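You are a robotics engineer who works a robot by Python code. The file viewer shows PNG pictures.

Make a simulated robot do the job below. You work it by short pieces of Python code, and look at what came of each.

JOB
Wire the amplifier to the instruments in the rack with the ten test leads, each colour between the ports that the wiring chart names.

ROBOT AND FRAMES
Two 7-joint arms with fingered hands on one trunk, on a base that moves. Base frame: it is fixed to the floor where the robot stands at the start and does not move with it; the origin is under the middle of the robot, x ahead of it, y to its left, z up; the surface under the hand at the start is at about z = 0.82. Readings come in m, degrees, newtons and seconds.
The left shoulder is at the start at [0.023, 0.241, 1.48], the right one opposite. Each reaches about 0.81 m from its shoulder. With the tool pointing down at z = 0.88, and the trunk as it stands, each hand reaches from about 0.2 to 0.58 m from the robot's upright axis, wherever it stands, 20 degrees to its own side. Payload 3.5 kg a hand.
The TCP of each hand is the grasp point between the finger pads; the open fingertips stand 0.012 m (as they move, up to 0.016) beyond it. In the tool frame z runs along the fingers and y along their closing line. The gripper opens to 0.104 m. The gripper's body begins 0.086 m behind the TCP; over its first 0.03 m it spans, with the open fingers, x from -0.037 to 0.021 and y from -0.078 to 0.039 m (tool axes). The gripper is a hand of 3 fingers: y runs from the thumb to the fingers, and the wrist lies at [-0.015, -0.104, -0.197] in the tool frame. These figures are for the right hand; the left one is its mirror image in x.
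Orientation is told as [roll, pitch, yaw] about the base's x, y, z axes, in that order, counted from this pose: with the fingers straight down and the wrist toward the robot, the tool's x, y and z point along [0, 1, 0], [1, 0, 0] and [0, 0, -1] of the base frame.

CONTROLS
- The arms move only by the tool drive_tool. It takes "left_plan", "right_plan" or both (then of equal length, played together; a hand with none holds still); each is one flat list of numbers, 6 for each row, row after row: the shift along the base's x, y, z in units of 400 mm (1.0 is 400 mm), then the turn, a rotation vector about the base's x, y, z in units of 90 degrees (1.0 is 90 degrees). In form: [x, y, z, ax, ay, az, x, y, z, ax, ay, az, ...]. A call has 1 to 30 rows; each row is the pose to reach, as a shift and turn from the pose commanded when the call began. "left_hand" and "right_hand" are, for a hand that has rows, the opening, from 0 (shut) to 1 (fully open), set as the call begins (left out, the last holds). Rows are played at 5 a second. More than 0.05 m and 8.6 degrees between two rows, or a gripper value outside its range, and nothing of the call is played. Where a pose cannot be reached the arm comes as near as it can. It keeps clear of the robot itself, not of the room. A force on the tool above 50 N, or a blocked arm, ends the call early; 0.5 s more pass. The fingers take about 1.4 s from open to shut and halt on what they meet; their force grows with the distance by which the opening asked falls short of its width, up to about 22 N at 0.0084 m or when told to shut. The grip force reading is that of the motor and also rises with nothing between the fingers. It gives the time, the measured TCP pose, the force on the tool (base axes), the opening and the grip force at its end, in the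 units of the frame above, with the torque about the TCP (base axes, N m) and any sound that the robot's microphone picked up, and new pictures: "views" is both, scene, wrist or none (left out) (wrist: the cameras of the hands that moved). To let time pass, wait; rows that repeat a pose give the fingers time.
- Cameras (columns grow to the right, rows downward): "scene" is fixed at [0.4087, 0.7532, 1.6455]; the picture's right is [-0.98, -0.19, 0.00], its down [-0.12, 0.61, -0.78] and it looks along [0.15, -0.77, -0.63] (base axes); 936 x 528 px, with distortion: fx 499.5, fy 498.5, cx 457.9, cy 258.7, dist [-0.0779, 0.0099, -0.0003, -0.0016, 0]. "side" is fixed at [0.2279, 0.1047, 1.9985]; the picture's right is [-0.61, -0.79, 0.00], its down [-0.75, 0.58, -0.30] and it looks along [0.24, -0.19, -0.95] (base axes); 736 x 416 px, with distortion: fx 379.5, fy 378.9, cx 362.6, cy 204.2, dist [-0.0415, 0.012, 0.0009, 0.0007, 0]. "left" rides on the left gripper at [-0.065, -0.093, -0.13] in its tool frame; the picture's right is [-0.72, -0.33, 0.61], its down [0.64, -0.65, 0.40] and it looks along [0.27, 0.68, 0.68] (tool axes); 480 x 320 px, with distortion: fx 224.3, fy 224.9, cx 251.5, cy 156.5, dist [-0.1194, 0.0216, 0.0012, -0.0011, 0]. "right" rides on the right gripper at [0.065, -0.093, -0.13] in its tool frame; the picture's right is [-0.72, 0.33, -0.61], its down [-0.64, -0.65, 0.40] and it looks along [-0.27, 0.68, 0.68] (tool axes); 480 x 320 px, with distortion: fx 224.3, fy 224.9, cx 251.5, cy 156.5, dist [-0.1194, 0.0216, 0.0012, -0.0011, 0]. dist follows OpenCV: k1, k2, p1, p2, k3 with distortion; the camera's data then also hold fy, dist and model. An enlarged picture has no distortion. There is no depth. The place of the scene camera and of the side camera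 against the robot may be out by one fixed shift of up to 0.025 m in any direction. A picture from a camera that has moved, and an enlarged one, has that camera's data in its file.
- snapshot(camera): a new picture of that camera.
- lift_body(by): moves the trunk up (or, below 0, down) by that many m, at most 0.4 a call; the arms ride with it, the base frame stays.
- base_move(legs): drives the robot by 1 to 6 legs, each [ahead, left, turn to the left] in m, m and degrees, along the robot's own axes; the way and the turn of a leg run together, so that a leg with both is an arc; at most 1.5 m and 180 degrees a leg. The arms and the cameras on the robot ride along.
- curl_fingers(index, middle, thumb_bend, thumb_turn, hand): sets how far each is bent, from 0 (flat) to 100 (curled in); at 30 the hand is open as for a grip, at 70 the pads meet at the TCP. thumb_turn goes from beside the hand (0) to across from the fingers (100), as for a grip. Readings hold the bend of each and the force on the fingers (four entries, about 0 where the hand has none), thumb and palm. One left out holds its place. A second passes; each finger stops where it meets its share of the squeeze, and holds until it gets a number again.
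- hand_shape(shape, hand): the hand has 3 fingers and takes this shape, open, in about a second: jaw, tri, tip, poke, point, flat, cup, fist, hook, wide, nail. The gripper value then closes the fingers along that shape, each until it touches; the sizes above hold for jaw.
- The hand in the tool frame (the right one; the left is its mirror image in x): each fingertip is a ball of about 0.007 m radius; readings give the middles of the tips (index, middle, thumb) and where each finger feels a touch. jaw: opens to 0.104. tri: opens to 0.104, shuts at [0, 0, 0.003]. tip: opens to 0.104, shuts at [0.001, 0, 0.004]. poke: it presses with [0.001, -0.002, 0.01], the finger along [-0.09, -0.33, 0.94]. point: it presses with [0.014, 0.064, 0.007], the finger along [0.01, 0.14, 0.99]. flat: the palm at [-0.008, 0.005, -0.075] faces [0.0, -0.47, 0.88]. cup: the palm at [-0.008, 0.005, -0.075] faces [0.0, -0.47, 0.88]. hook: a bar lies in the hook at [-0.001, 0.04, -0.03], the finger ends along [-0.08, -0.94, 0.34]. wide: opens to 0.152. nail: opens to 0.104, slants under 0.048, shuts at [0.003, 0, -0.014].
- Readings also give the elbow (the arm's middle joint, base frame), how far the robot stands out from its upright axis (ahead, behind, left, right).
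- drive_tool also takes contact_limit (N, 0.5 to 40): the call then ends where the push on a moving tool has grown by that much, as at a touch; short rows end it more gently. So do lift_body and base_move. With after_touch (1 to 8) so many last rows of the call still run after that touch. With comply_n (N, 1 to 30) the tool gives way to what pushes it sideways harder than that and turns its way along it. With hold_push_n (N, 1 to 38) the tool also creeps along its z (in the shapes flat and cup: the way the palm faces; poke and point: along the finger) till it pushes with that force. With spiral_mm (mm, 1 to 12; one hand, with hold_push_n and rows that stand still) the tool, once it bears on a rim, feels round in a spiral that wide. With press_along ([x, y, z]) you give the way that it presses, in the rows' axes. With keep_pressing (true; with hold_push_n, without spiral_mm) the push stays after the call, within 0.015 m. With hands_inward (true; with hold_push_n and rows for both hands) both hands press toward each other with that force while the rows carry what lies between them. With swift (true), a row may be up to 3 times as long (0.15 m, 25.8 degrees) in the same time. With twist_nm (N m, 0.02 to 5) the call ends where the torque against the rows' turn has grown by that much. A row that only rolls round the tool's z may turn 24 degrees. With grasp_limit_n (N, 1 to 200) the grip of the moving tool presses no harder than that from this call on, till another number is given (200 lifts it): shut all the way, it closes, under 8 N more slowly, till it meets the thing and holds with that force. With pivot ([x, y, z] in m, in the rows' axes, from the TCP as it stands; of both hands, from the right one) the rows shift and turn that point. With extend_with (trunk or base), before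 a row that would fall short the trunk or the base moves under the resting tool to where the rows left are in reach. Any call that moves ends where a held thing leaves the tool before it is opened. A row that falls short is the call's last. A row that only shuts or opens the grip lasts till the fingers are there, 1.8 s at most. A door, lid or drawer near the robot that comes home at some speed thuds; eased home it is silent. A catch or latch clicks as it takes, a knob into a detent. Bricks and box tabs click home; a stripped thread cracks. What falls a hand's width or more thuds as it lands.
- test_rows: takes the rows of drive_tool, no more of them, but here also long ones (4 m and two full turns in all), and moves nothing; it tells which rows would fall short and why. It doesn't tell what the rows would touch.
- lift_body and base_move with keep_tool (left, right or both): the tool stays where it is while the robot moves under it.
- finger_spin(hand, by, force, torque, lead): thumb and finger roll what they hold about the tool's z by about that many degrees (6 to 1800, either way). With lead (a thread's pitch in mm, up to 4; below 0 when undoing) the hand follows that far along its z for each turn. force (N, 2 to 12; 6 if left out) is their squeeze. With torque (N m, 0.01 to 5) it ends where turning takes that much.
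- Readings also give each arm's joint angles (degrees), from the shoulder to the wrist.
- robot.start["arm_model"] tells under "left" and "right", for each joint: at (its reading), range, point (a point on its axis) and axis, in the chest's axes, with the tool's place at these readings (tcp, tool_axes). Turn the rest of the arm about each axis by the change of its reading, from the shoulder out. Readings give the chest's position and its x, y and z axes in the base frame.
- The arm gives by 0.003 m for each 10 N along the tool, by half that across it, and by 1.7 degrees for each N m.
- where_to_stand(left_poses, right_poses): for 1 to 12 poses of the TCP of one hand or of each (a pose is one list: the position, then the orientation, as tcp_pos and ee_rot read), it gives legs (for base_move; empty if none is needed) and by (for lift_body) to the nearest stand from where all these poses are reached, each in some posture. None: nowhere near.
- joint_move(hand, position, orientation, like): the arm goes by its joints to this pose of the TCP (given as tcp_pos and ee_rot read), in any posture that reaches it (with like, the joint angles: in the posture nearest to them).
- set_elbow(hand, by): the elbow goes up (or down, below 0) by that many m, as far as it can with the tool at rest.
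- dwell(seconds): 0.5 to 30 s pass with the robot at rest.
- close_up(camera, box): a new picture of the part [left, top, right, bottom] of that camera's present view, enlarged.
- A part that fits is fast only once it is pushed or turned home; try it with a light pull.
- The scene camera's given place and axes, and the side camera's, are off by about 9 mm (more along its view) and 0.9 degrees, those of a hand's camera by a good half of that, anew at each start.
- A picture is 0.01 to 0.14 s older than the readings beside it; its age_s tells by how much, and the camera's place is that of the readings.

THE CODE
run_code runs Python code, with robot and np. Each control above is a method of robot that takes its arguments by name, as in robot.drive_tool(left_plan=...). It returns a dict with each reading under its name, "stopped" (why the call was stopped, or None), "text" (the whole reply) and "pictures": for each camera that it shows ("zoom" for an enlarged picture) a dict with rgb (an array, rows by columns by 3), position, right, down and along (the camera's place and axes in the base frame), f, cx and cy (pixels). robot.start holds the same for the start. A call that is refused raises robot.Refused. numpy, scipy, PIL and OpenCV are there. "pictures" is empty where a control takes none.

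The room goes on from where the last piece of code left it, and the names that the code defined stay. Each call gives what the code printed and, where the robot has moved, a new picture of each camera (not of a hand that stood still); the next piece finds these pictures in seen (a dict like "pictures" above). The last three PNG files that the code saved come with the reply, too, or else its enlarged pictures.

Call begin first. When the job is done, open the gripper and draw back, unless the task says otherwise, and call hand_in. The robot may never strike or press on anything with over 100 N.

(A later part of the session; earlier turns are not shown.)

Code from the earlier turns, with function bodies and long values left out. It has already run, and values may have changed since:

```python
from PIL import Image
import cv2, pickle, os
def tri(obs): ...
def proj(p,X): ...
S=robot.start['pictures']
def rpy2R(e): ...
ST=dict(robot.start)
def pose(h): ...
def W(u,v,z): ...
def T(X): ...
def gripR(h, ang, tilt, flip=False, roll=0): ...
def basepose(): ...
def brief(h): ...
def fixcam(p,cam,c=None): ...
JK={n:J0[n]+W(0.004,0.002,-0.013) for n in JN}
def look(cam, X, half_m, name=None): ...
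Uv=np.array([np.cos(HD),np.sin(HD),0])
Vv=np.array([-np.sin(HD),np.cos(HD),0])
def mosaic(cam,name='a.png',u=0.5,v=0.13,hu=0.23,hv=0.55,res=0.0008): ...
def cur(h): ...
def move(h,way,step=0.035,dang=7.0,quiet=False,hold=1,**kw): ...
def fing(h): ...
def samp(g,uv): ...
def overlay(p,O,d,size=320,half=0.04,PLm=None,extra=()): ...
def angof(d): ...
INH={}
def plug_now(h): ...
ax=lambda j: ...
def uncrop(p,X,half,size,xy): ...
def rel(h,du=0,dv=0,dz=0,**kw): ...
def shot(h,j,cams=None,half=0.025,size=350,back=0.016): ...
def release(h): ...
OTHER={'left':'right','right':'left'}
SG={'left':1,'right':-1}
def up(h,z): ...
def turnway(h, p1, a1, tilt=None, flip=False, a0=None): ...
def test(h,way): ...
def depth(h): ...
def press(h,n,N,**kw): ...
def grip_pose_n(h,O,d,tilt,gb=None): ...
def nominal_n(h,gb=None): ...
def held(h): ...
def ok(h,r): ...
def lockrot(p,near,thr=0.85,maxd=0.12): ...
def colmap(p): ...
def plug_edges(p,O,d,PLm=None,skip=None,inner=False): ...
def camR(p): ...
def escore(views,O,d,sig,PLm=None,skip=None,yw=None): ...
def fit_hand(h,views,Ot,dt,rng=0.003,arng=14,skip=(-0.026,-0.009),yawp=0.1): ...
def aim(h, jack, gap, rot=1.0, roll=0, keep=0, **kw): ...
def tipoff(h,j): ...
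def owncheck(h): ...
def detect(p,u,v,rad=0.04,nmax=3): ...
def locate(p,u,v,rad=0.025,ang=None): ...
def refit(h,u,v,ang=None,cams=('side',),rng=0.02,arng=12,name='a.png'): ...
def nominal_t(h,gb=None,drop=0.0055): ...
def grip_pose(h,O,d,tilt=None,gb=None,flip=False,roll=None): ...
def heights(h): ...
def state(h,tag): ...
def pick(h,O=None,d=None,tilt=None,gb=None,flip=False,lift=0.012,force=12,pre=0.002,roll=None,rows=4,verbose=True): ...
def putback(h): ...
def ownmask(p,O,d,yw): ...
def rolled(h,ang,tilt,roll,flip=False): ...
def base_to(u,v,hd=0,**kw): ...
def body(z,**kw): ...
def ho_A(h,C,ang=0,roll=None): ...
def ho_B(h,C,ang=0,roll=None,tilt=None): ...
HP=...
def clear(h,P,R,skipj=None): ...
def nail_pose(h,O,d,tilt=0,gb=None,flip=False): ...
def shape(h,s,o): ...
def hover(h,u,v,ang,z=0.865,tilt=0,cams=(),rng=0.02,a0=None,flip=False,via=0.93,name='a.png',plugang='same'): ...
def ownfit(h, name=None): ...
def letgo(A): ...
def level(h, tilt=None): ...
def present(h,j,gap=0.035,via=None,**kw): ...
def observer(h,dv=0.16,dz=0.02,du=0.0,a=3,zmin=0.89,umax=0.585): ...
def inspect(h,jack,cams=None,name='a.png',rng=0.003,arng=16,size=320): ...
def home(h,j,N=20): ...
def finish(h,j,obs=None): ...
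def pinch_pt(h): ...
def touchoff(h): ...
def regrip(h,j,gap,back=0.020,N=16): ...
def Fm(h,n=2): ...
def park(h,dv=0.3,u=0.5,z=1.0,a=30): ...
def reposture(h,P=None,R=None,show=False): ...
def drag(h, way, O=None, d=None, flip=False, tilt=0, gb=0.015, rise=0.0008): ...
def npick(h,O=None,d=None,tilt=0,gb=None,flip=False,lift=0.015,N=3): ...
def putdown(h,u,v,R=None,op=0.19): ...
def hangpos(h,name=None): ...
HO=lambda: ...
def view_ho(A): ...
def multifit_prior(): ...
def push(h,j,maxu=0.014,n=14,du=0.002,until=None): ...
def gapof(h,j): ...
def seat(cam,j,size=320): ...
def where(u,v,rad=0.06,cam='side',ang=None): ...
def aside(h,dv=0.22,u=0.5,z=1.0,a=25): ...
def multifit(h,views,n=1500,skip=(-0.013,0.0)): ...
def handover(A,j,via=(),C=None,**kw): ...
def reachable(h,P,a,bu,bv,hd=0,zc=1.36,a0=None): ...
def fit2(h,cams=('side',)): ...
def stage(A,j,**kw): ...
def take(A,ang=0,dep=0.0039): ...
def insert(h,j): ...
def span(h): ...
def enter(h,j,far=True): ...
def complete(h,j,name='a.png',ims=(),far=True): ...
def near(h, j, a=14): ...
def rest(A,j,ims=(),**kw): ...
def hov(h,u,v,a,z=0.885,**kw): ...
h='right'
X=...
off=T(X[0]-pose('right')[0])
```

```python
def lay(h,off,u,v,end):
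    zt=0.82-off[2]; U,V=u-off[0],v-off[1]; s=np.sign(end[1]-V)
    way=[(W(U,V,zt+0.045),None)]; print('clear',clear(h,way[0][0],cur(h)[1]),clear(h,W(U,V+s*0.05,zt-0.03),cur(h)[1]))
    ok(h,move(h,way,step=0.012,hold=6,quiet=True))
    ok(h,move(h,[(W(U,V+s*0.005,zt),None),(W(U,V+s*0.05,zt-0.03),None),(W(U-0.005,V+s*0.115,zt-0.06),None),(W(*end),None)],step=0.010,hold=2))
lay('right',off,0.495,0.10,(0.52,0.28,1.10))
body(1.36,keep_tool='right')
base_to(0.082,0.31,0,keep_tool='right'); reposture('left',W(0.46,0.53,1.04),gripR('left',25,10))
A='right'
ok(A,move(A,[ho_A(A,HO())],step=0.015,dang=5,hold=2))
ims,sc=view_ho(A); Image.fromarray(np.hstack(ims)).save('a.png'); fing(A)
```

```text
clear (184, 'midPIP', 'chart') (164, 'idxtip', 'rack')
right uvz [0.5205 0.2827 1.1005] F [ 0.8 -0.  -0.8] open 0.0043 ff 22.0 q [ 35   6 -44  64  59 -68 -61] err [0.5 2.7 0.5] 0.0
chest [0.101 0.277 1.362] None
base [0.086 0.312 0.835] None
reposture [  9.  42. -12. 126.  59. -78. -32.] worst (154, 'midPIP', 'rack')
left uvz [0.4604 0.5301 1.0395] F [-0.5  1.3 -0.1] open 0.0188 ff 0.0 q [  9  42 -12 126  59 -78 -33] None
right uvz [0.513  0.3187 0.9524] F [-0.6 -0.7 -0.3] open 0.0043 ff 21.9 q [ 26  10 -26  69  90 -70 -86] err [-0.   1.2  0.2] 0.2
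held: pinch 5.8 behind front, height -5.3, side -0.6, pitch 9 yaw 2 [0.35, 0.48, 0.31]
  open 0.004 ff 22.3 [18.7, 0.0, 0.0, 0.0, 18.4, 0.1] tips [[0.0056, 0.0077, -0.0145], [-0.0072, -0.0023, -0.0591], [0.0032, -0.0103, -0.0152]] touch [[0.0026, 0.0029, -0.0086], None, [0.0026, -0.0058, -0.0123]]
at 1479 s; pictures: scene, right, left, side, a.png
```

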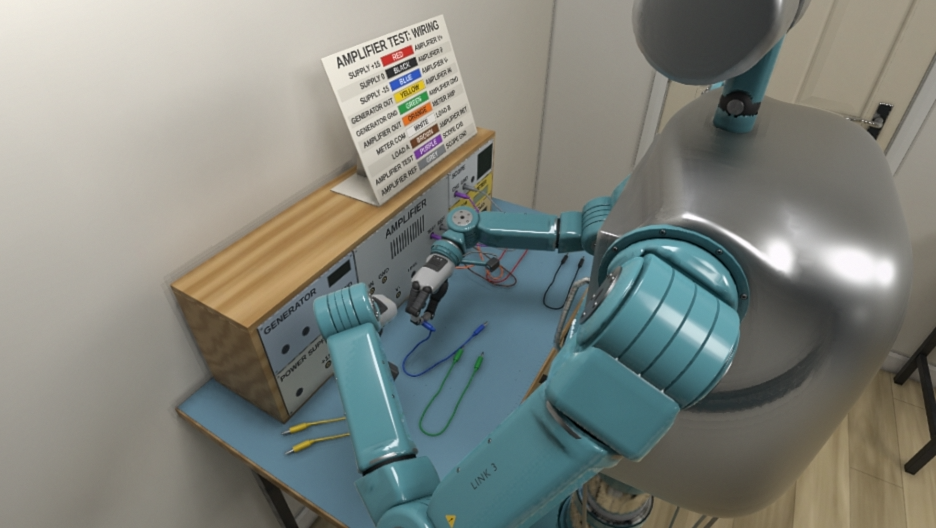

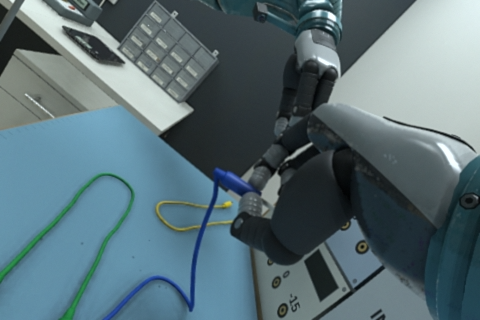

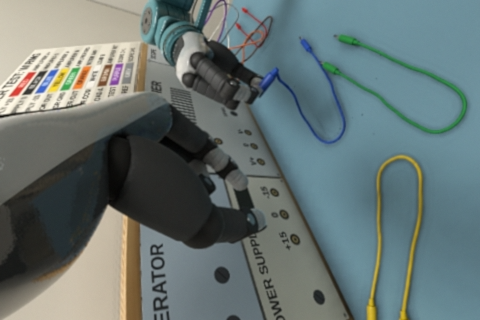

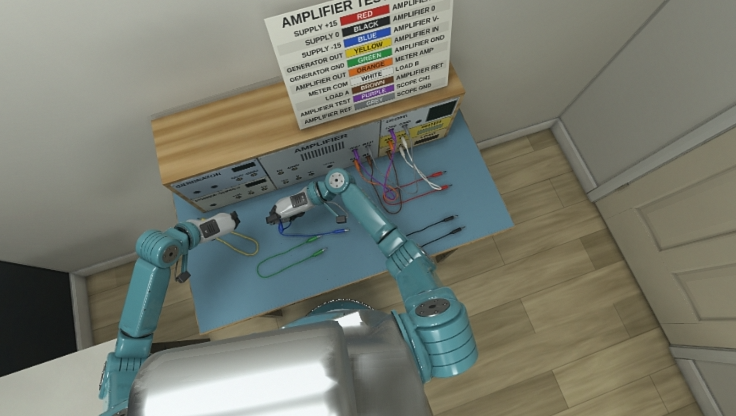

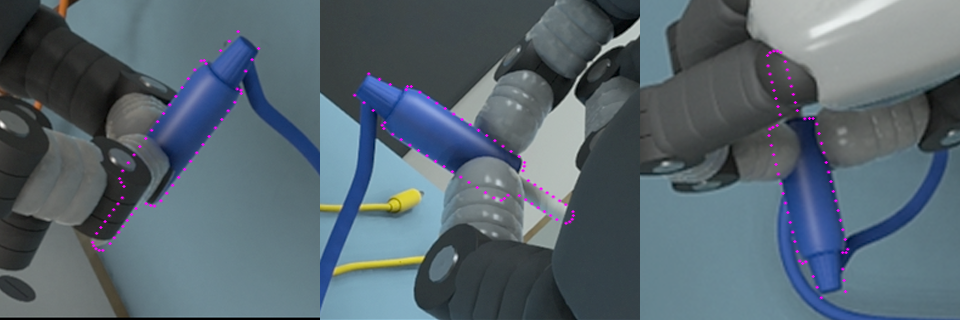

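```python
print(rest('right','-15',ims)); print(brief('left'))
```

```text
B shut open 0.0004 ff 17.2 touch [-0.0019, 0.0043, 0.0056] [-0.0013, -0.0061, 0.0034] A holds True
tilt 35 clear at home (19, 'midPIP', 'rack')
fit [np.float64(0.54), np.float64(0.37)] dx [ 0.2 -0.4  1.4 -1.   0.5 -0. ] yaw/pitch [ 2.5 -1. ] tip-port [-34.5   2.2  -1.8]
fit [np.float64(0.4), np.float64(0.38)] dx [ 0.8  0.5 -0.6  0.3  0.1 -0. ] yaw/pitch [-0.6 -0.1] tip-port [-6.7 -0.6 -0.4]
before port [-4.4 -0.6 -0.1]
entered [ 6.4 -0.7  0.1] F [-1.  -0.5  1.1]
  push (u/F/Fz) -34/5/-1 -30/5/1 -29/7/1 -27/9/1 until span 0.0112 touch -0.8
heard snap
  push (u/F/Fz) -26/11/1 -24/8/0 snap span 0.0107 touch -0.3
gap -15 left 0.5 mm score 0.41
True
left uvz [0.5748 0.3445 0.9261] F [ 0.2 -0.5  0. ] open 0.02 ff 0.1 q [ 24  16 -41  88  42 -49 -72]
at 1512 s; pictures: scene, right, left, side, a.png, b.png
```

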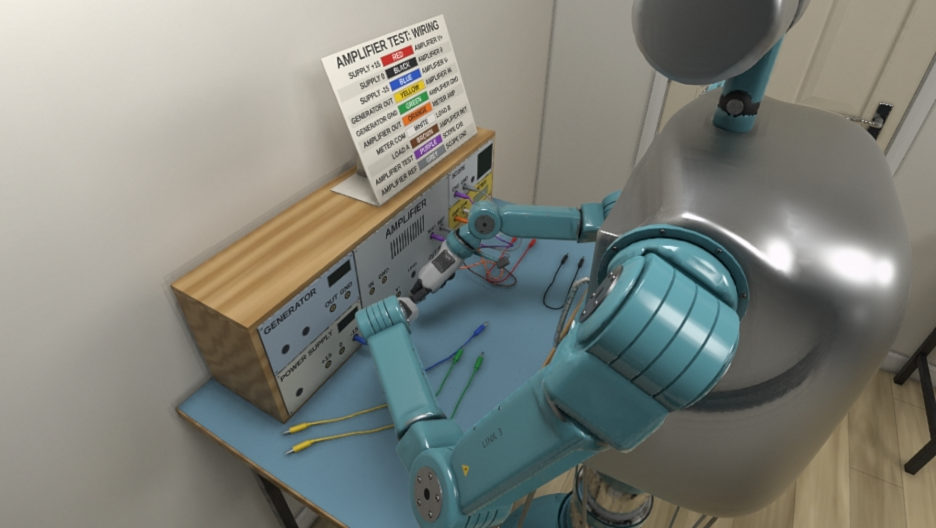

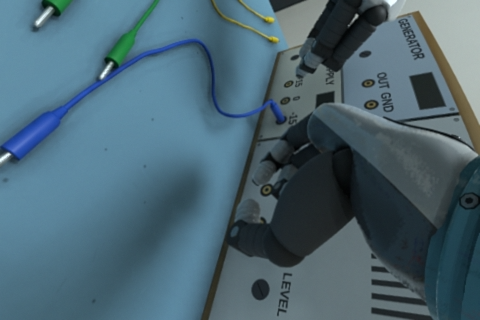

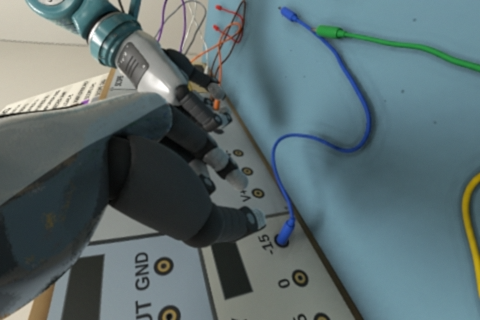

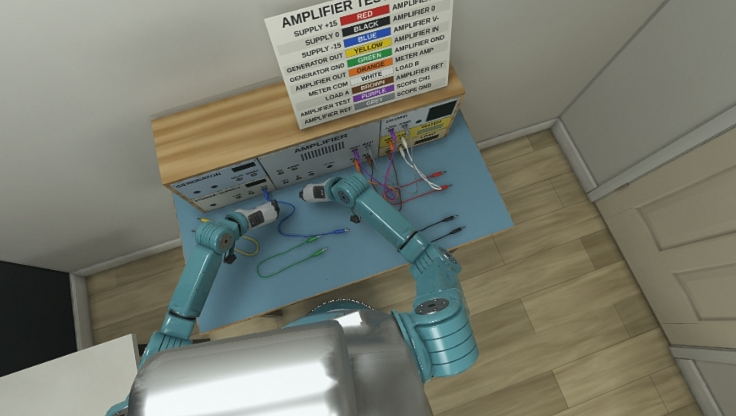

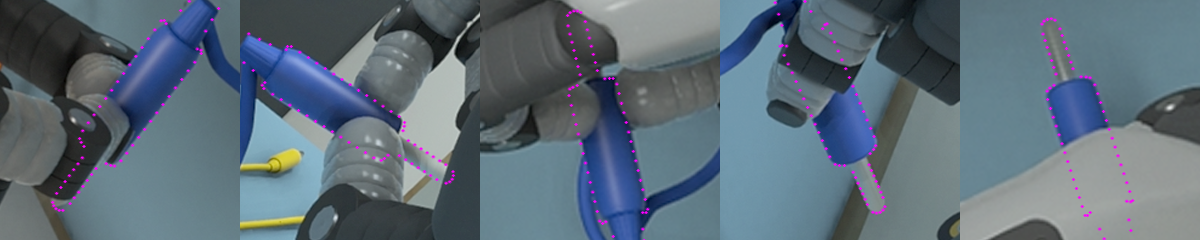

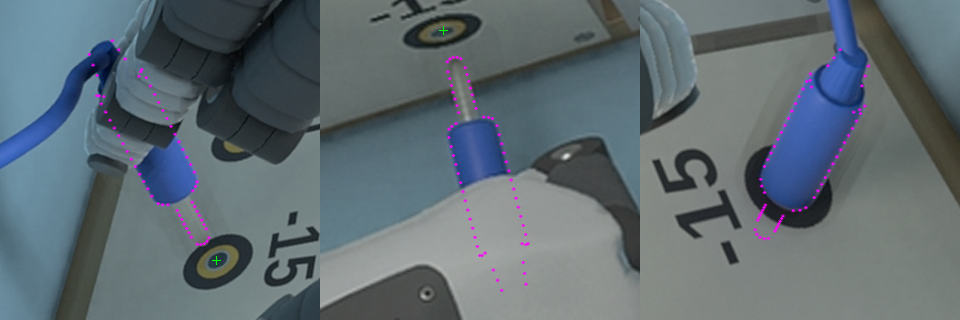

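```python
aside('left',0.22,0.48,1.02,25); reposture('left')
move('right',[(W(0.52,0.17,0.96),gripR('right',-20,10))],quiet=True)
base_to(0.082,0.25,0)
shape('right','nail',0.17)
u,v,a,s=where(0.465,0.165,0.04,'left',-100)
s=hov('right',u,v,a)
```

```text
reposture [ 11.  41. -15. 120.  58. -75. -36.] worst (139, 'midPIP', 'rack')
left uvz [0.481  0.5324 1.02  ] F [-0.7  0.9  0.4] open 0.02 ff 0.0 q [ 11  40 -14 120  58 -76 -36] None
base [0.079 0.244 0.335] None
seen at [0.462 0.16 ] ang -98 score 0.53
right uvz [0.4603 0.1556 0.8859] F [ 0.2  0.2 -0.9] open 0.0177 ff 0.2 q [  5  12 -42 106 -18 -77  53] err [-0.8  0.1  0.9] 0.1
plug front [0.4586 0.1459 0.824 ] centre [0.461 0.161] ang -97.7 score 0.57
at 1522 s; pictures: scene, right, left, side, a.png
```

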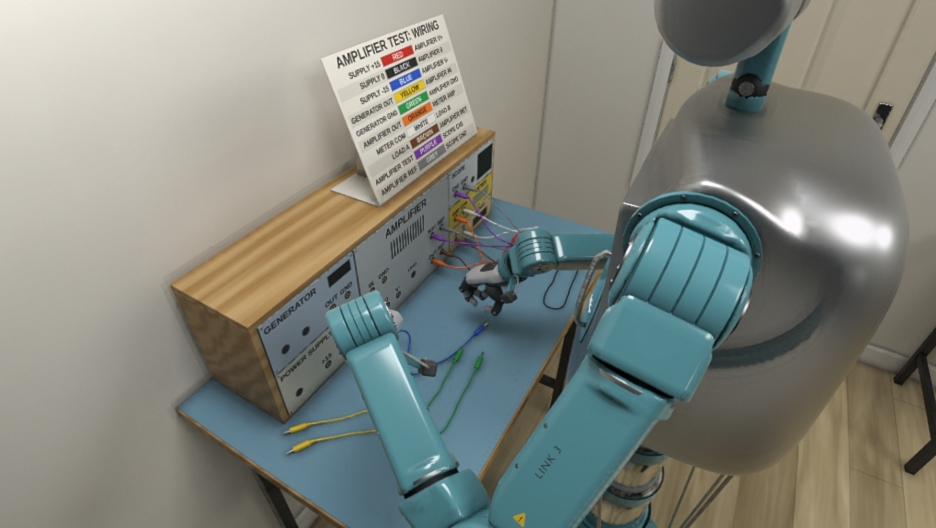

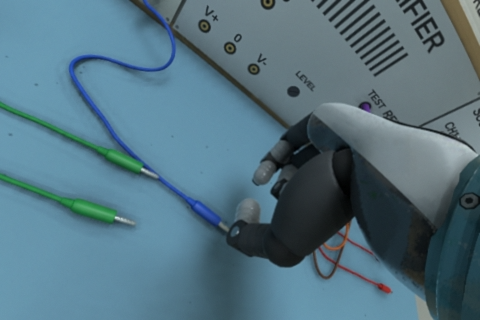

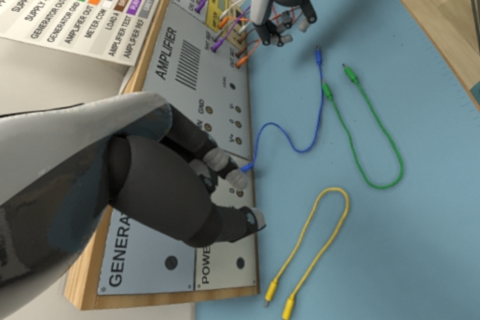

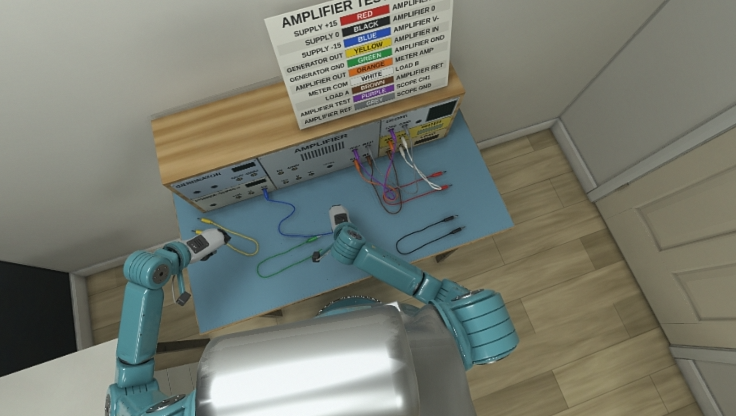

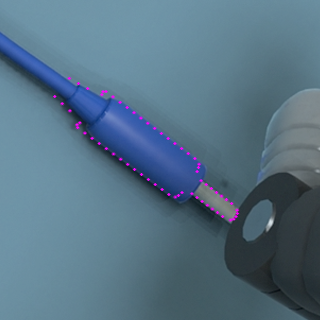

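```python
print(HP)
MASK=np.array([(222,238),(236,196),(248,176),(272,140),(303,110),(330,97),(480,140),(480,320),(415,295),(352,220),(302,270),(272,272),(236,258)],np.float32)
CABBOX=[(0.44,0.66,-0.25,0.055,0.965),(0.50,0.66,-0.15,-0.03,1.01)]   # u0,u1,v0,v1,ztop
def hpts(h,P,R): return np.array([P+R@np.array([x*(1 if h=='right' else -1),y,z]) for x,y,z,r in HP.values()]),np.array([v[3] for v in HP.values()])
def boxclear(h,P,R):
    X,r=hpts(h,P,R); X=np.array([T(x) for x in X]); d=9
    for u0,u1,v0,v1,zt in CABBOX:
        e=np.c_[np.maximum(u0-X[:,0],0),np.maximum(np.maximum(v0-X[:,1],X[:,1]-v1),0),np.maximum(X[:,2]-zt,0)]; d=min(d,(np.linalg.norm(e,axis=1)-r).min())
    return d
def campose(h,P,R):
    base=dict(S[h]); P0,Rr0=np.array(robot.start[h+'_tcp_pos']),rpy2R(robot.start[h+'_ee_rot']); M=R@Rr0.T
    base['position']=P+M@(S[h]['position']-P0)
    for k in('right','down','along'): base[k]=M@S[h][k]
    return base
def bestobs(h,j,verbose=True):
    o=OTHER[h]; J=T(JK[j]); PB,RBm=pose(h); XB,rB=hpts(h,PB,RBm); Ow,dw=plug_now(h); sh=JK[j]-Uv*0.007-(Ow+dw*0.017)
    tg=[Ow+dw*0.017,Ow-dw*0.003,JK[j],JK[j]-Uv*0.027]; res=[]
    for dv in(0.09,0.11,0.13,0.16):
      for u in(0.53,0.555,0.58):
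        for dz in(0.02,0.05,0.08):
          for a in(5,14,23,32):
            P=W(u,J[1]+SG[o]*dv,max(0.89,J[2]+dz)); R=gripR(o,SG[o]*a,25)
            if boxclear(o,P,R)<0.006: continue
            X,r=hpts(o,P,R)
            if min((np.linalg.norm(X[:,None]-(XB+s)[None],axis=2)-r[:,None]-rB[None]).min() for s in(0*sh,sh+Uv*0.025))<0.025: continue
            c=campose(o,P,R); uv=proj(c,np.array(tg))
            if uv[:,0].min()<25 or uv[:,0].max()>455 or uv[:,1].min()<25 or uv[:,1].max()>295: continue
            if o=='left': uv=np.c_[489-uv[:,0],uv[:,1]]
            m=min(-cv2.pointPolygonTest(MASK,(float(x),float(y)),True) for x,y in uv)
            if m<6: continue
            w=JK[j]-Uv*0.02-c['position']; D=np.linalg.norm(w); res.append((abs(w@Vv)/D/D**0.5+min(m,20)*0.003,P,R,(dv,u,dz,a,round(m))))
    res.sort(key=lambda x:-x[0])
    for s,P,R,info in res:
        if clear(o,P,R)[0]>14:
            if verbose: print('observer',info,round(s,2))
            return P,R
def observer2(h,j):
    o=OTHER[h]; b=bestobs(h,j)
    if b is None: print('no observer pose'); return False
    P,R=b; p0=cur(o)[0]; zz=max(p0[2],P[2]+0.02,0.94); way=[(np.r_[P[:2],zz]-Uv*0.02,R),(P,None)]; t=test(o,way)
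    if not t.startswith('every row'): print('observer:',t); return False
    move(o,way,quiet=True); return True
def stage(A,j,**kw):
    B=OTHER[A]; letgo(A)
    if not held(B): raise SystemExit('lost')
    PA=T(cur(A)[0]); J=T(JK[j])
    if (PA[1]-J[1])*SG[A]<0.13: move(A,[(W(PA[0]-0.01,J[1]+SG[A]*0.14,max(PA[2],1.0)),gripR(A,SG[A]*20,15))],quiet=True,hold=0)
    present(B,j,quiet=True,**kw); observer2(B,j); return inspect(B,j,name=None,arng=20,rng=0.004)
def near(h,j):
    ok(h,aim(h,j,0.007,step=0.008,hold=2,quiet=True)); return inspect(h,j,name=None,arng=10,rng=0.0025)
A='right'
if npick(A,gb=0.005):
    ownfit(A,'b.png')
    ok(A,move(A,[(W(0.462,0.165,0.90),None),(W(0.48,0.19,0.95),gripR(A,-50,0)),(W(0.50,0.21,0.96),gripR(A,0,0)),ho_A(A,HO())],step=0.018,dang=5,hold=2))
    ims,sc=view_ho(A); Image.fromarray(np.hstack(ims)).save('c.png'); fing(A)
```

```text
{'idxtip': (0.002, 0.02, -0.005, 0.009), 'idxPIP': (0.004, 0.05, -0.03, 0.011), 'midPIP': (-0.016, 0.042, -0.033, 0.011), 'midDIP': (-0.012, 0.012, -0.033, 0.009), 'body1': (-0.022, 0.024, -0.09, 0.016), 'body2': (0.006, 0.024, -0.09, 0.016), 'thumbIP': (0, -0.028, -0.018, 0.0095), 'thumbbase': (0, -0.05, -0.08, 0.022), 'flange': (-0.015, -0.07, -0.153, 0.042), 'wrist': (-0.015, -0.104, -0.197, 0.058), 'cam': (0.065, -0.093, -0.13, 0.027)}
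picked z 0.8265 Fz 0.2 tips above table [21.1 22.6] depth 0.0 open 0.0046 ff 22.1 18.3 18.8 touch [0.0027, 0.0035, -0.012] [0.0032, -0.006, -0.0132]
own fit: pinch 6.6 mm behind front, height -5.2, pitch 0.5, score 0.48
right uvz [0.5121 0.2485 0.9497] F [-0.   0.6 -0.3] open 0.0036 ff 22.1 q [ 31  16 -39  66 104 -62 -90] err [-0.9 -0.4 -2.5] 0.3
held: pinch 7.3 behind front, height -4.5, side 0.9, pitch 2 yaw -2 [0.31, 0.53, 0.36]
  open 0.0036 ff 21.4 [19.3, 0.0, 0.0, 0.1, 19.8, 0.0] tips [[0.0037, 0.0081, -0.0141], [-0.0084, -0.001, -0.059], [0.0041, -0.0109, -0.0147]] touch [[0.0023, 0.0034, -0.0118], None, [0.0027, -0.0072, -0.0128]]
at 1542 s; pictures: scene, right, left, side, b.png, c.png
```

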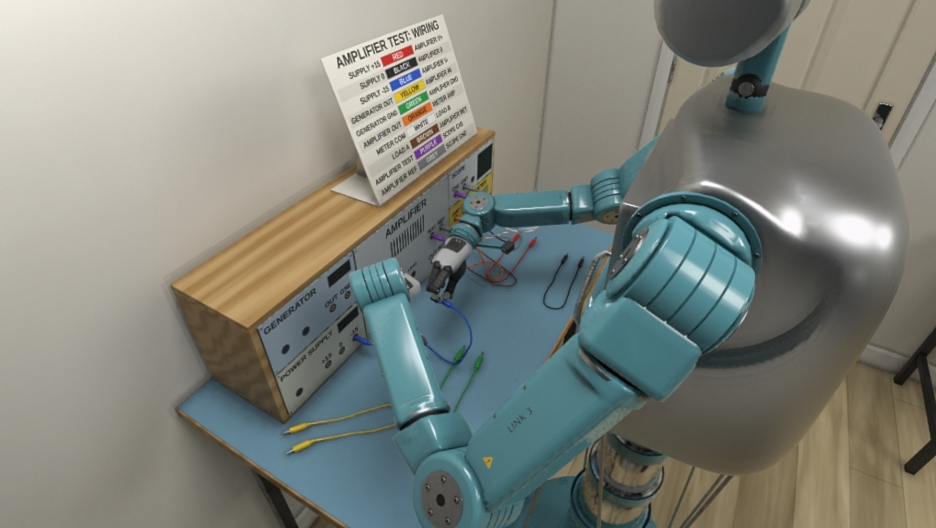

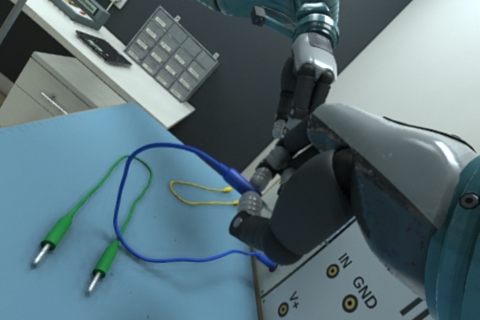

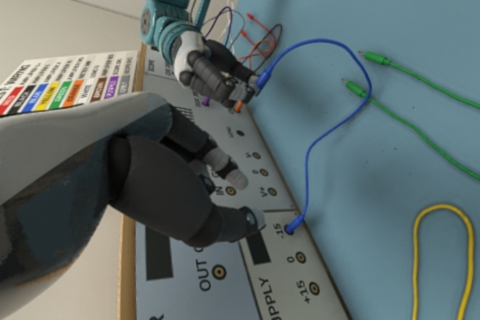

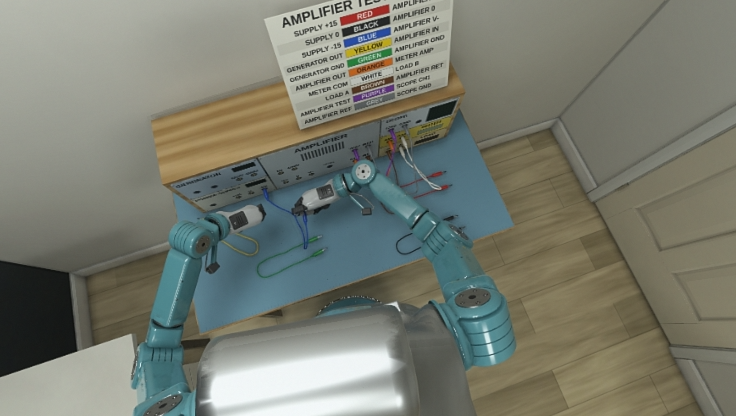

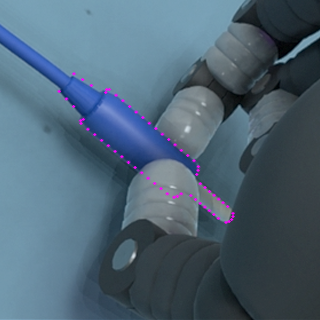

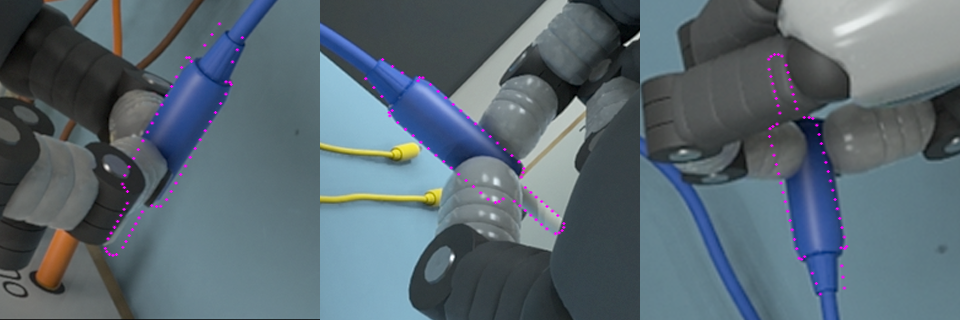

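```python
print(rest('right','V-',ims)); print(brief('left'))
```

```text
B shut open 0.0052 ff 16.9 touch [-0.001, 0.0053, 0.0043] [-0.0014, -0.0053, 0.0022] A holds True
tilt 35 clear at home (19, 'midPIP', 'rack')
no observer pose
fit [np.float64(0.19), np.float64(0.37)] dx [-1.1  1.2  1.2  0.   0.1  0.2] yaw/pitch [ 0.2 -0. ] tip-port [-35.4   1.   -1.8]
check the fit
None
left uvz [0.5821 0.1904 0.8648] F [-0.8 -0.3  0.7] open 0.0046 ff 17.3 q [ 28  -2 -44  61  34 -36 -73]
at 1557 s; pictures: scene, right, left, side, a.png
```

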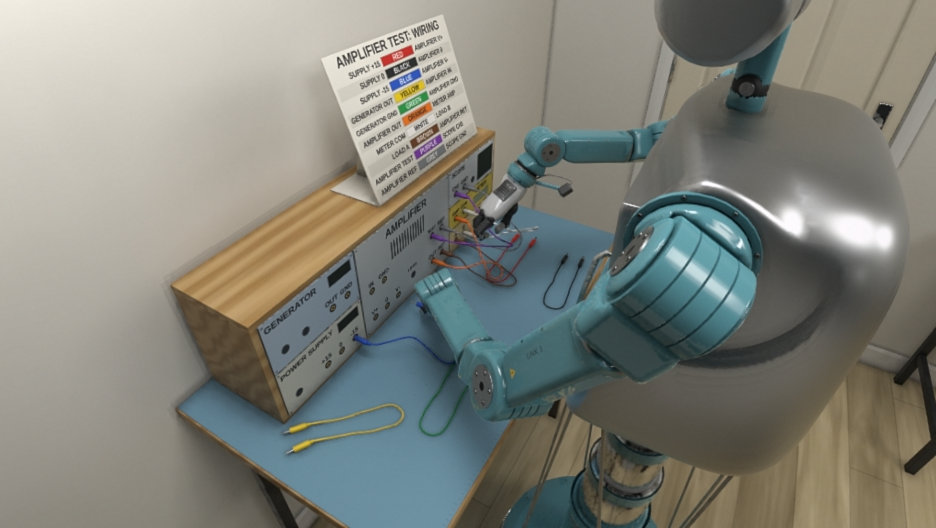

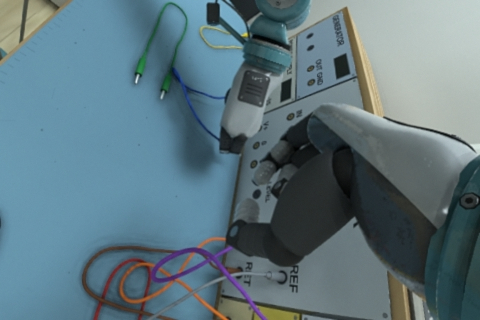

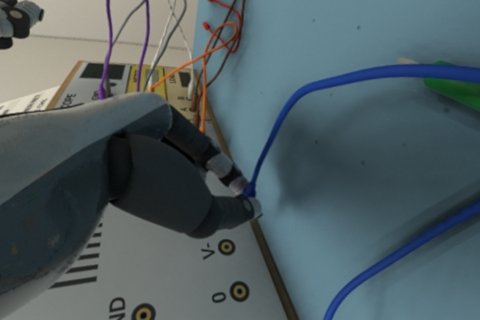

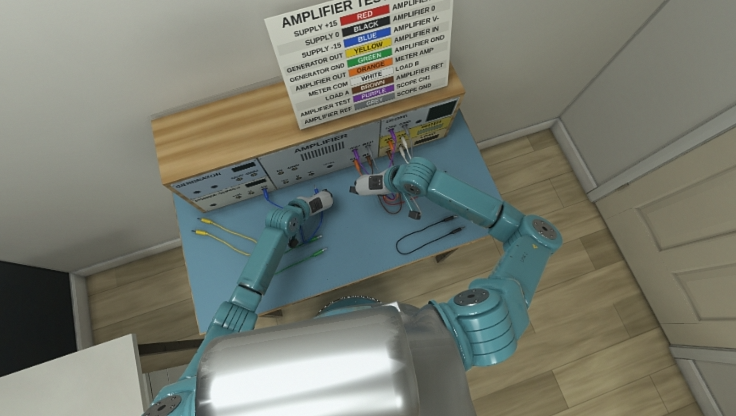

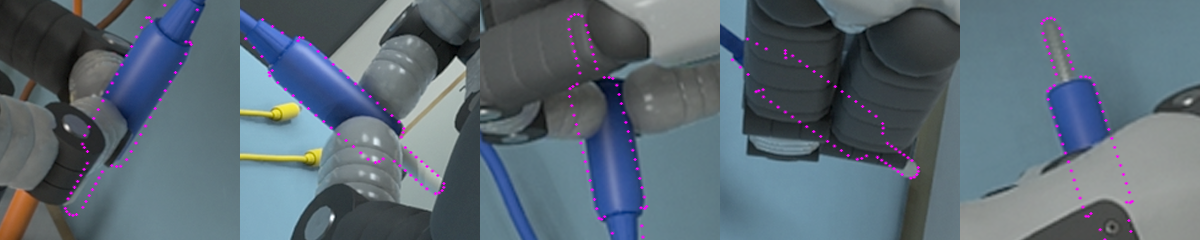

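```python
h='left'; j='V-'; o='right'; J=T(JK[j]); PB,RBm=pose(h); XB,rB=hpts(h,PB,RBm); Ow,dw=plug_now(h); sh=JK[j]-Uv*0.007-(Ow+dw*0.017)
tg=[Ow+dw*0.017,Ow-dw*0.003,JK[j],JK[j]-Uv*0.027]
for dv in(0.07,0.09,0.11):
  for u in(0.555,0.58,0.6):
    for a in(14,23,32):
            P=W(u,J[1]+SG[o]*dv,0.89); R=gripR(o,SG[o]*a,25); X,r=hpts(o,P,R)
            dB=min((np.linalg.norm(X[:,None]-(XB+s)[None],axis=2)-r[:,None]-rB[None]).min() for s in(0*sh,sh+Uv*0.025))
            c=campose(o,P,R); uv=proj(c,np.array(tg)); m=min(-cv2.pointPolygonTest(MASK,(float(x),float(y)),True) for x,y in uv)
            print(dv,u,a,'box %.0f dB %.0f mask %.0f'%(boxclear(o,P,R)*1e3,dB*1e3,m),uv[2].round(),clear(o,P,R),T(c['position']).round(3))
```

```text
0.07 0.555 14 box -3 dB -11 mask -31 [280. 184.] (81, 'thumbIP', 'TEST') [0.425 0.055 0.978]
0.07 0.555 23 box 9 dB -13 mask -21 [279. 169.] (75, 'midPIP', 'rack') [0.416 0.076 0.978]
0.07 0.555 32 box 17 dB -13 mask -11 [276. 154.] (69, 'midPIP', 'rack') [0.411 0.098 0.978]
0.07 0.58 14 box -12 dB -11 mask -19 [273. 174.] (56, 'midPIP', 'rack') [0.45  0.055 0.978]
0.07 0.58 23 box 0 dB -12 mask -10 [270. 160.] (50, 'midPIP', 'rack') [0.441 0.076 0.978]
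0.07 0.58 32 box 17 dB -12 mask -0 [267. 147.] (44, 'midPIP', 'rack') [0.436 0.098 0.978]
0.07 0.6 14 box -12 dB -5 mask -8 [266. 165.] (36, 'midPIP', 'rack') [0.47  0.055 0.978]
0.07 0.6 23 box 0 dB -8 mask 0 [263. 153.] (30, 'midPIP', 'rack') [0.461 0.076 0.978]
0.07 0.6 32 box 17 dB -10 mask 10 [259. 141.] (24, 'midPIP', 'rack') [0.456 0.098 0.978]
0.09 0.555 14 box -19 dB 3 mask -26 [283. 170.] (72, 'thumbIP', 'TEST') [0.425 0.035 0.978]
0.09 0.555 23 box -11 dB 1 mask -15 [280. 155.] (75, 'midPIP', 'rack') [0.416 0.056 0.978]
0.09 0.555 32 box -3 dB -5 mask -3 [277. 139.] (69, 'midPIP', 'rack') [0.411 0.078 0.978]
0.09 0.58 14 box -19 dB -7 mask -14 [275. 160.] (52, 'thumbIP', 'TEST') [0.45  0.035 0.978]
0.09 0.58 23 box -11 dB -5 mask -3 [272. 146.] (50, 'midPIP', 'rack') [0.441 0.056 0.978]
0.09 0.58 32 box -3 dB -1 mask 9 [268. 132.] (44, 'midPIP', 'rack') [0.436 0.078 0.978]
0.09 0.6 14 box -19 dB 3 mask -3 [269. 151.] (36, 'midPIP', 'rack') [0.47  0.035 0.978]
0.09 0.6 23 box -11 dB 4 mask 7 [265. 138.] (30, 'midPIP', 'rack') [0.461 0.056 0.978]
0.09 0.6 32 box -3 dB -0 mask 19 [260. 125.] (24, 'midPIP', 'rack') [0.456 0.078 0.978]
0.11 0.555 14 box -22 dB 10 mask -21 [285. 158.] (65, 'midDIP', 'TEST') [0.425 0.015 0.978]
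0.11 0.555 23 box -22 dB 6 mask -8 [281. 142.] (63, 'midDIP', 'TEST') [0.416 0.036 0.978]
0.11 0.555 32 box -22 dB 3 mask 7 [277. 125.] (61, 'midDIP', 'TEST') [0.411 0.058 0.978]
0.11 0.58 14 box -22 dB 1 mask -9 [278. 147.] (46, 'thumbIP', 'TEST') [0.45  0.015 0.978]
0.11 0.58 23 box -22 dB 2 mask 4 [274. 132.] (46, 'midDIP', 'TEST') [0.441 0.036 0.978]
0.11 0.58 32 box -22 dB 7 mask 19 [269. 117.] (44, 'midPIP', 'rack') [0.436 0.058 0.978]
0.11 0.6 14 box -22 dB 8 mask 2 [272. 138.] (31, 'thumbIP', 'TEST') [0.47  0.015 0.978]
0.11 0.6 23 box -22 dB 8 mask 15 [267. 123.] (30, 'midPIP', 'rack') [0.461 0.036 0.978]
0.11 0.6 32 box -22 dB 6 mask 29 [261. 110.] (24, 'midPIP', 'rack') [0.456 0.058 0.978]
at 1557 s; pictures: none, as the robot has not moved
```

```python
ok(h,rel(h,-0.01,0,0.07,quiet=True,step=0.02,hold=0))
present(h,'IN',quiet=True)
print(observer2(h,'IN'))
ims,sc=inspect(h,'IN',arng=20,rng=0.004)
```

```text
tilt 35 clear at home (18, 'midPIP', 'rack')
observer (0.16, 0.58, 0.02, 23, 21) 1.28
True
fit [np.float64(0.45), np.float64(0.31)] dx [ 0.6 -1.3  0.9 -0.3 -0.2 -0. ] yaw/pitch [0.8 0.4] tip-port [-33.7   2.1  -1.4]
at 1561 s; pictures: scene, right, left, side, a.png
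```

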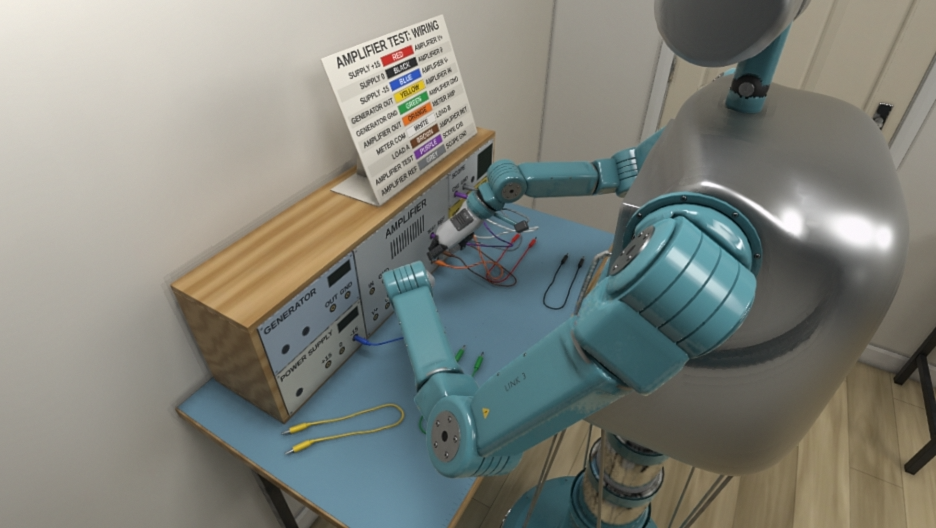

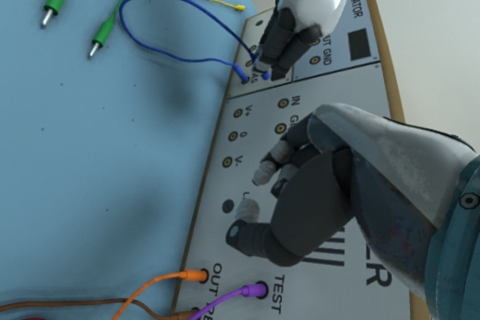

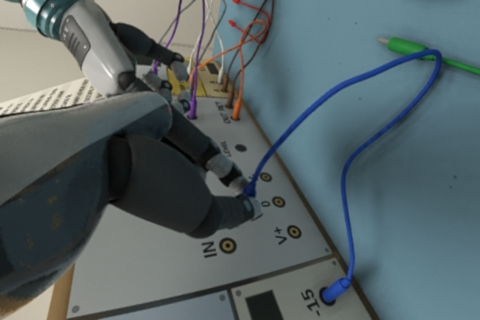

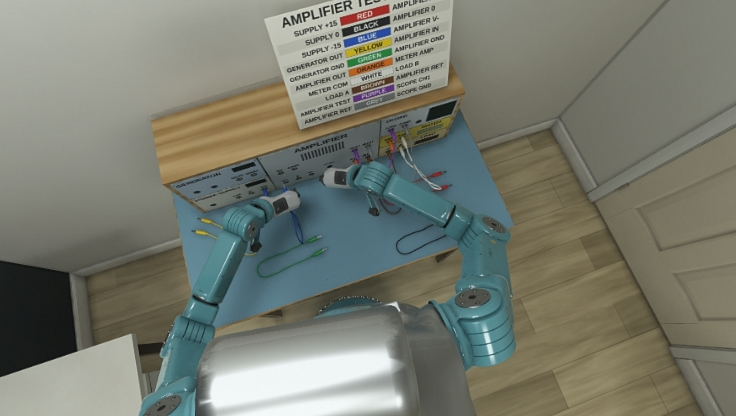

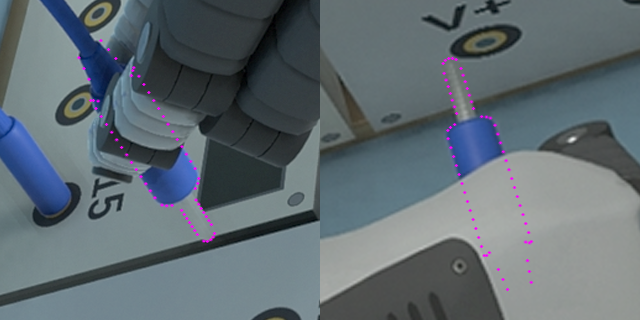

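```python
move('right',[(W(0.55,0.07,1.02),gripR('right',-23,25))],quiet=True)
present(h,j,quiet=True)
ok(h,aim(h,j,0.006,step=0.008,hold=2,quiet=True))
Ow,dw=plug_now(h); print((tipoff(h,j)*1000).round(1))
ims=[overlay(look(c,JK[j]-Uv*0.01,0.03),Ow,dw,400,0.03,extra=[JK[j]]) for c in('side','right','scene')]
Image.fromarray(np.hstack(ims)).save('a.png')
```

```text
tilt 35 clear at home (19, 'midPIP', 'rack')
[-6.8 -0.9 -1.7]
at 1566 s; pictures: scene, right, left, side, a.png
```

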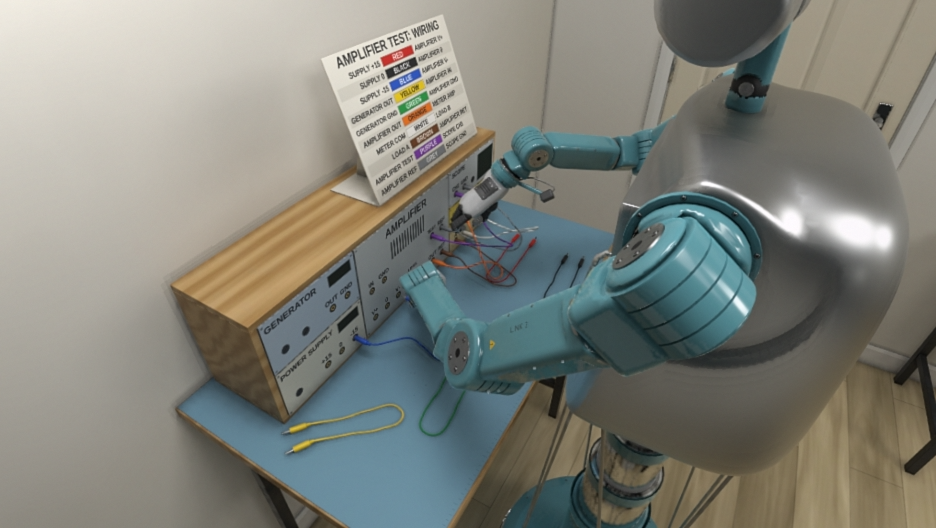

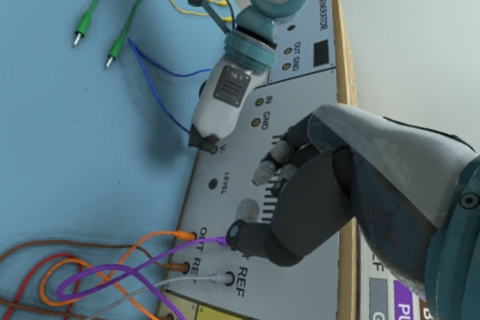

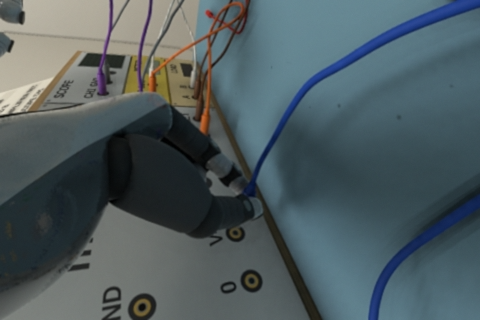

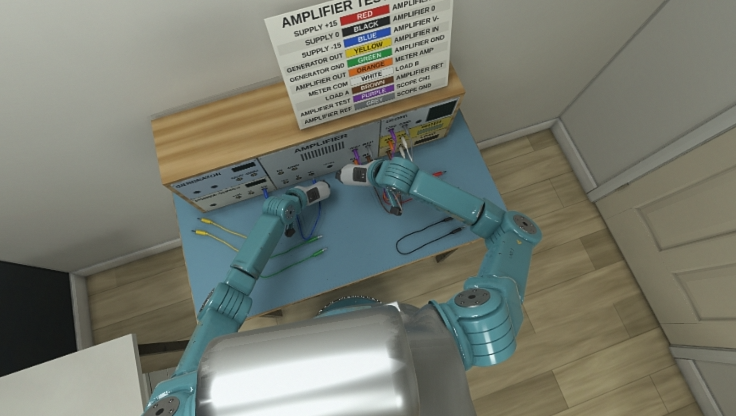

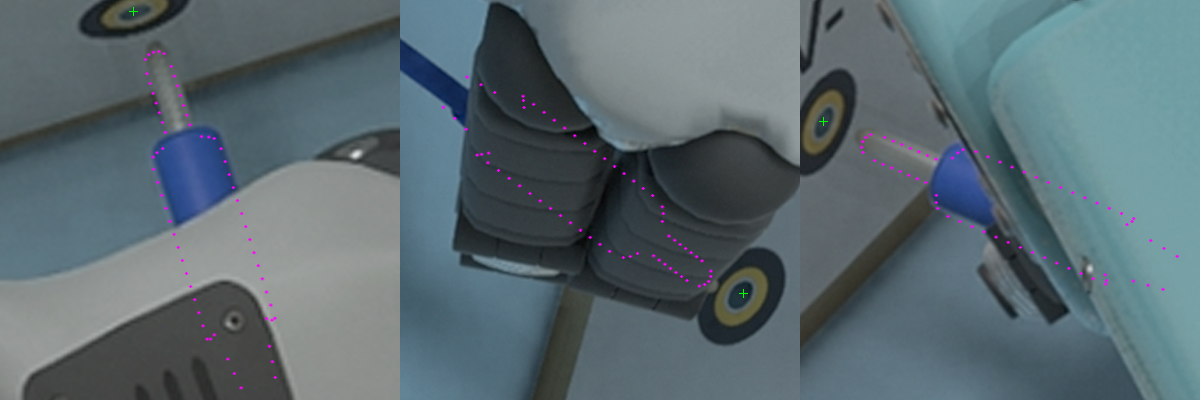

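```python
O,d=INH[h]; INH[h]=(O+pose(h)[1].T@W(0.001,0,0.0007),d)
print(complete(h,j,far=False))
```

```text
before port [-0.9 -0.6 -0.1]
entered [ 7.  -0.4  0.4] F [-0.2 -0.2  0.6]
  push (u/F/Fz) -32/5/0 -31/8/1 until span 0.0102 touch -0.1
heard snap
  push (u/F/Fz) -27/6/1 -26/12/2 -26/12/2 -24/17/2 -19/8/0 snap span 0.0093 touch 0.1
gap V- left -1.0 mm score 0.42
True
at 1583 s; pictures: scene, left, side, a.png
```

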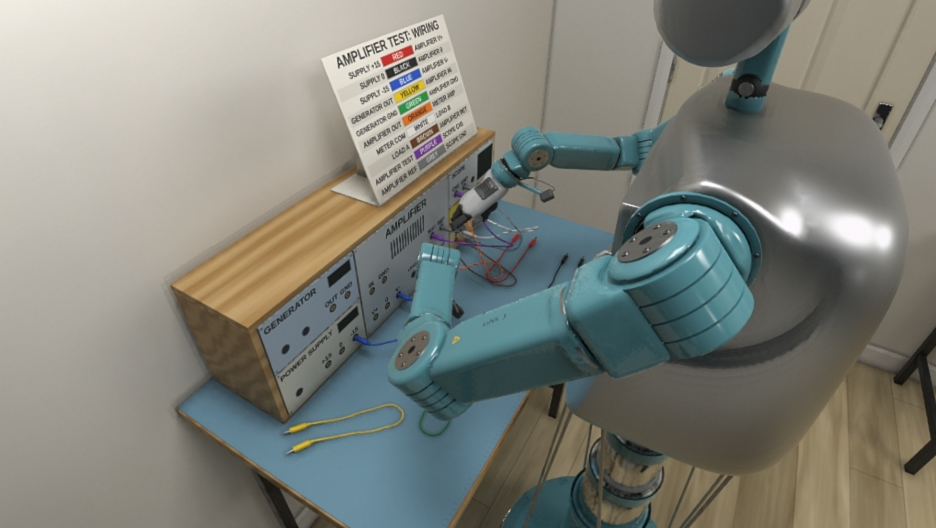

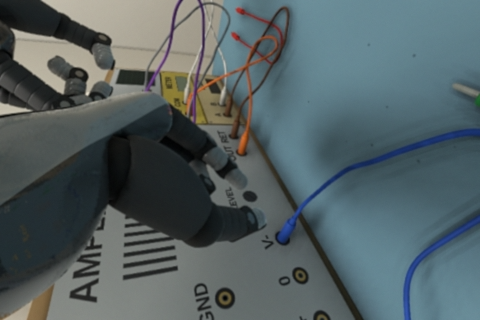

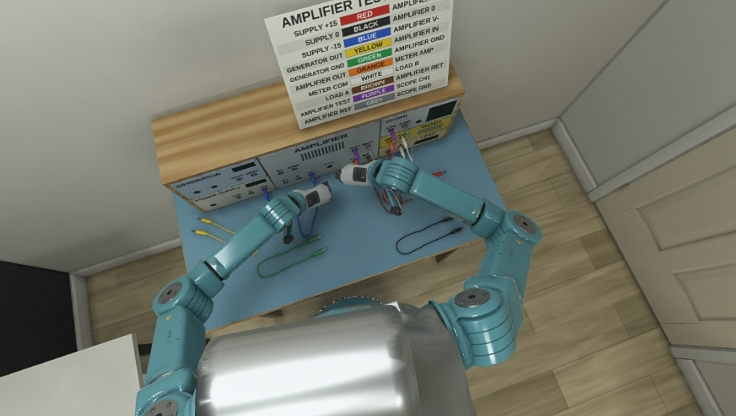

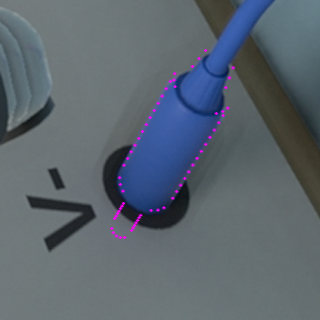

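```python
move('right',[(W(0.47,0.05,1.07),gripR('right',-35,10))],quiet=True); reposture('right')
move('left',[(W(0.52,0.28,1.0),gripR('left',10,20)),(W(0.45,0.46,1.06),gripR('left',45,5))],quiet=True); reposture('left')
Image.fromarray(mosaic('side',None,v=.12,hv=.52,u=.49,hu=.21)).save('b.png')
COL='black'
base_to(0.02,-0.02,0)
print(reachable('right',W(0.347,-0.19,0.815),-88,0.02,-0.02))
shape('right','nail',0.17)
s=hov('right',0.347,-0.185,-88)
```

```text
reposture [ 15.  36. -14. 131.  49. -87. -17.] worst (144, 'midPIP', 'rack')
right uvz [0.4694 0.0515 1.0706] F [0.2 0.1 0.2] open 0.0171 ff 0.0 q [ 15  38 -15 130  50 -85 -16] None
reposture [  9.  36. -10. 133.  47. -87.  -9.] worst (151, 'midPIP', 'rack')
left uvz [0.4501 0.4589 1.0604] F [-0.3 -0.2 -0.6] open 0.0217 ff 0.1 q [  9  37 -10 133  48 -86  -9] None
base [ 0.021 -0.018  0.235] None
(0.0, [-3, 32, -47, 105, -12, -56, 60], [0.06, -0.4, 1.09])
right uvz [ 0.3472 -0.1918  0.8857] F [ 0.2 -0.2 -0.1] open 0.0171 ff 0.0 q [-16  15 -20 121  -9 -64  26] err [ 0.  -1.8  0.7] 0.1
plug front [ 0.3477 -0.2002  0.824 ] centre [ 0.346 -0.185] ang -84.6 score 0.58
at 1594 s; pictures: scene, right, left, side, b.png, a.png
```

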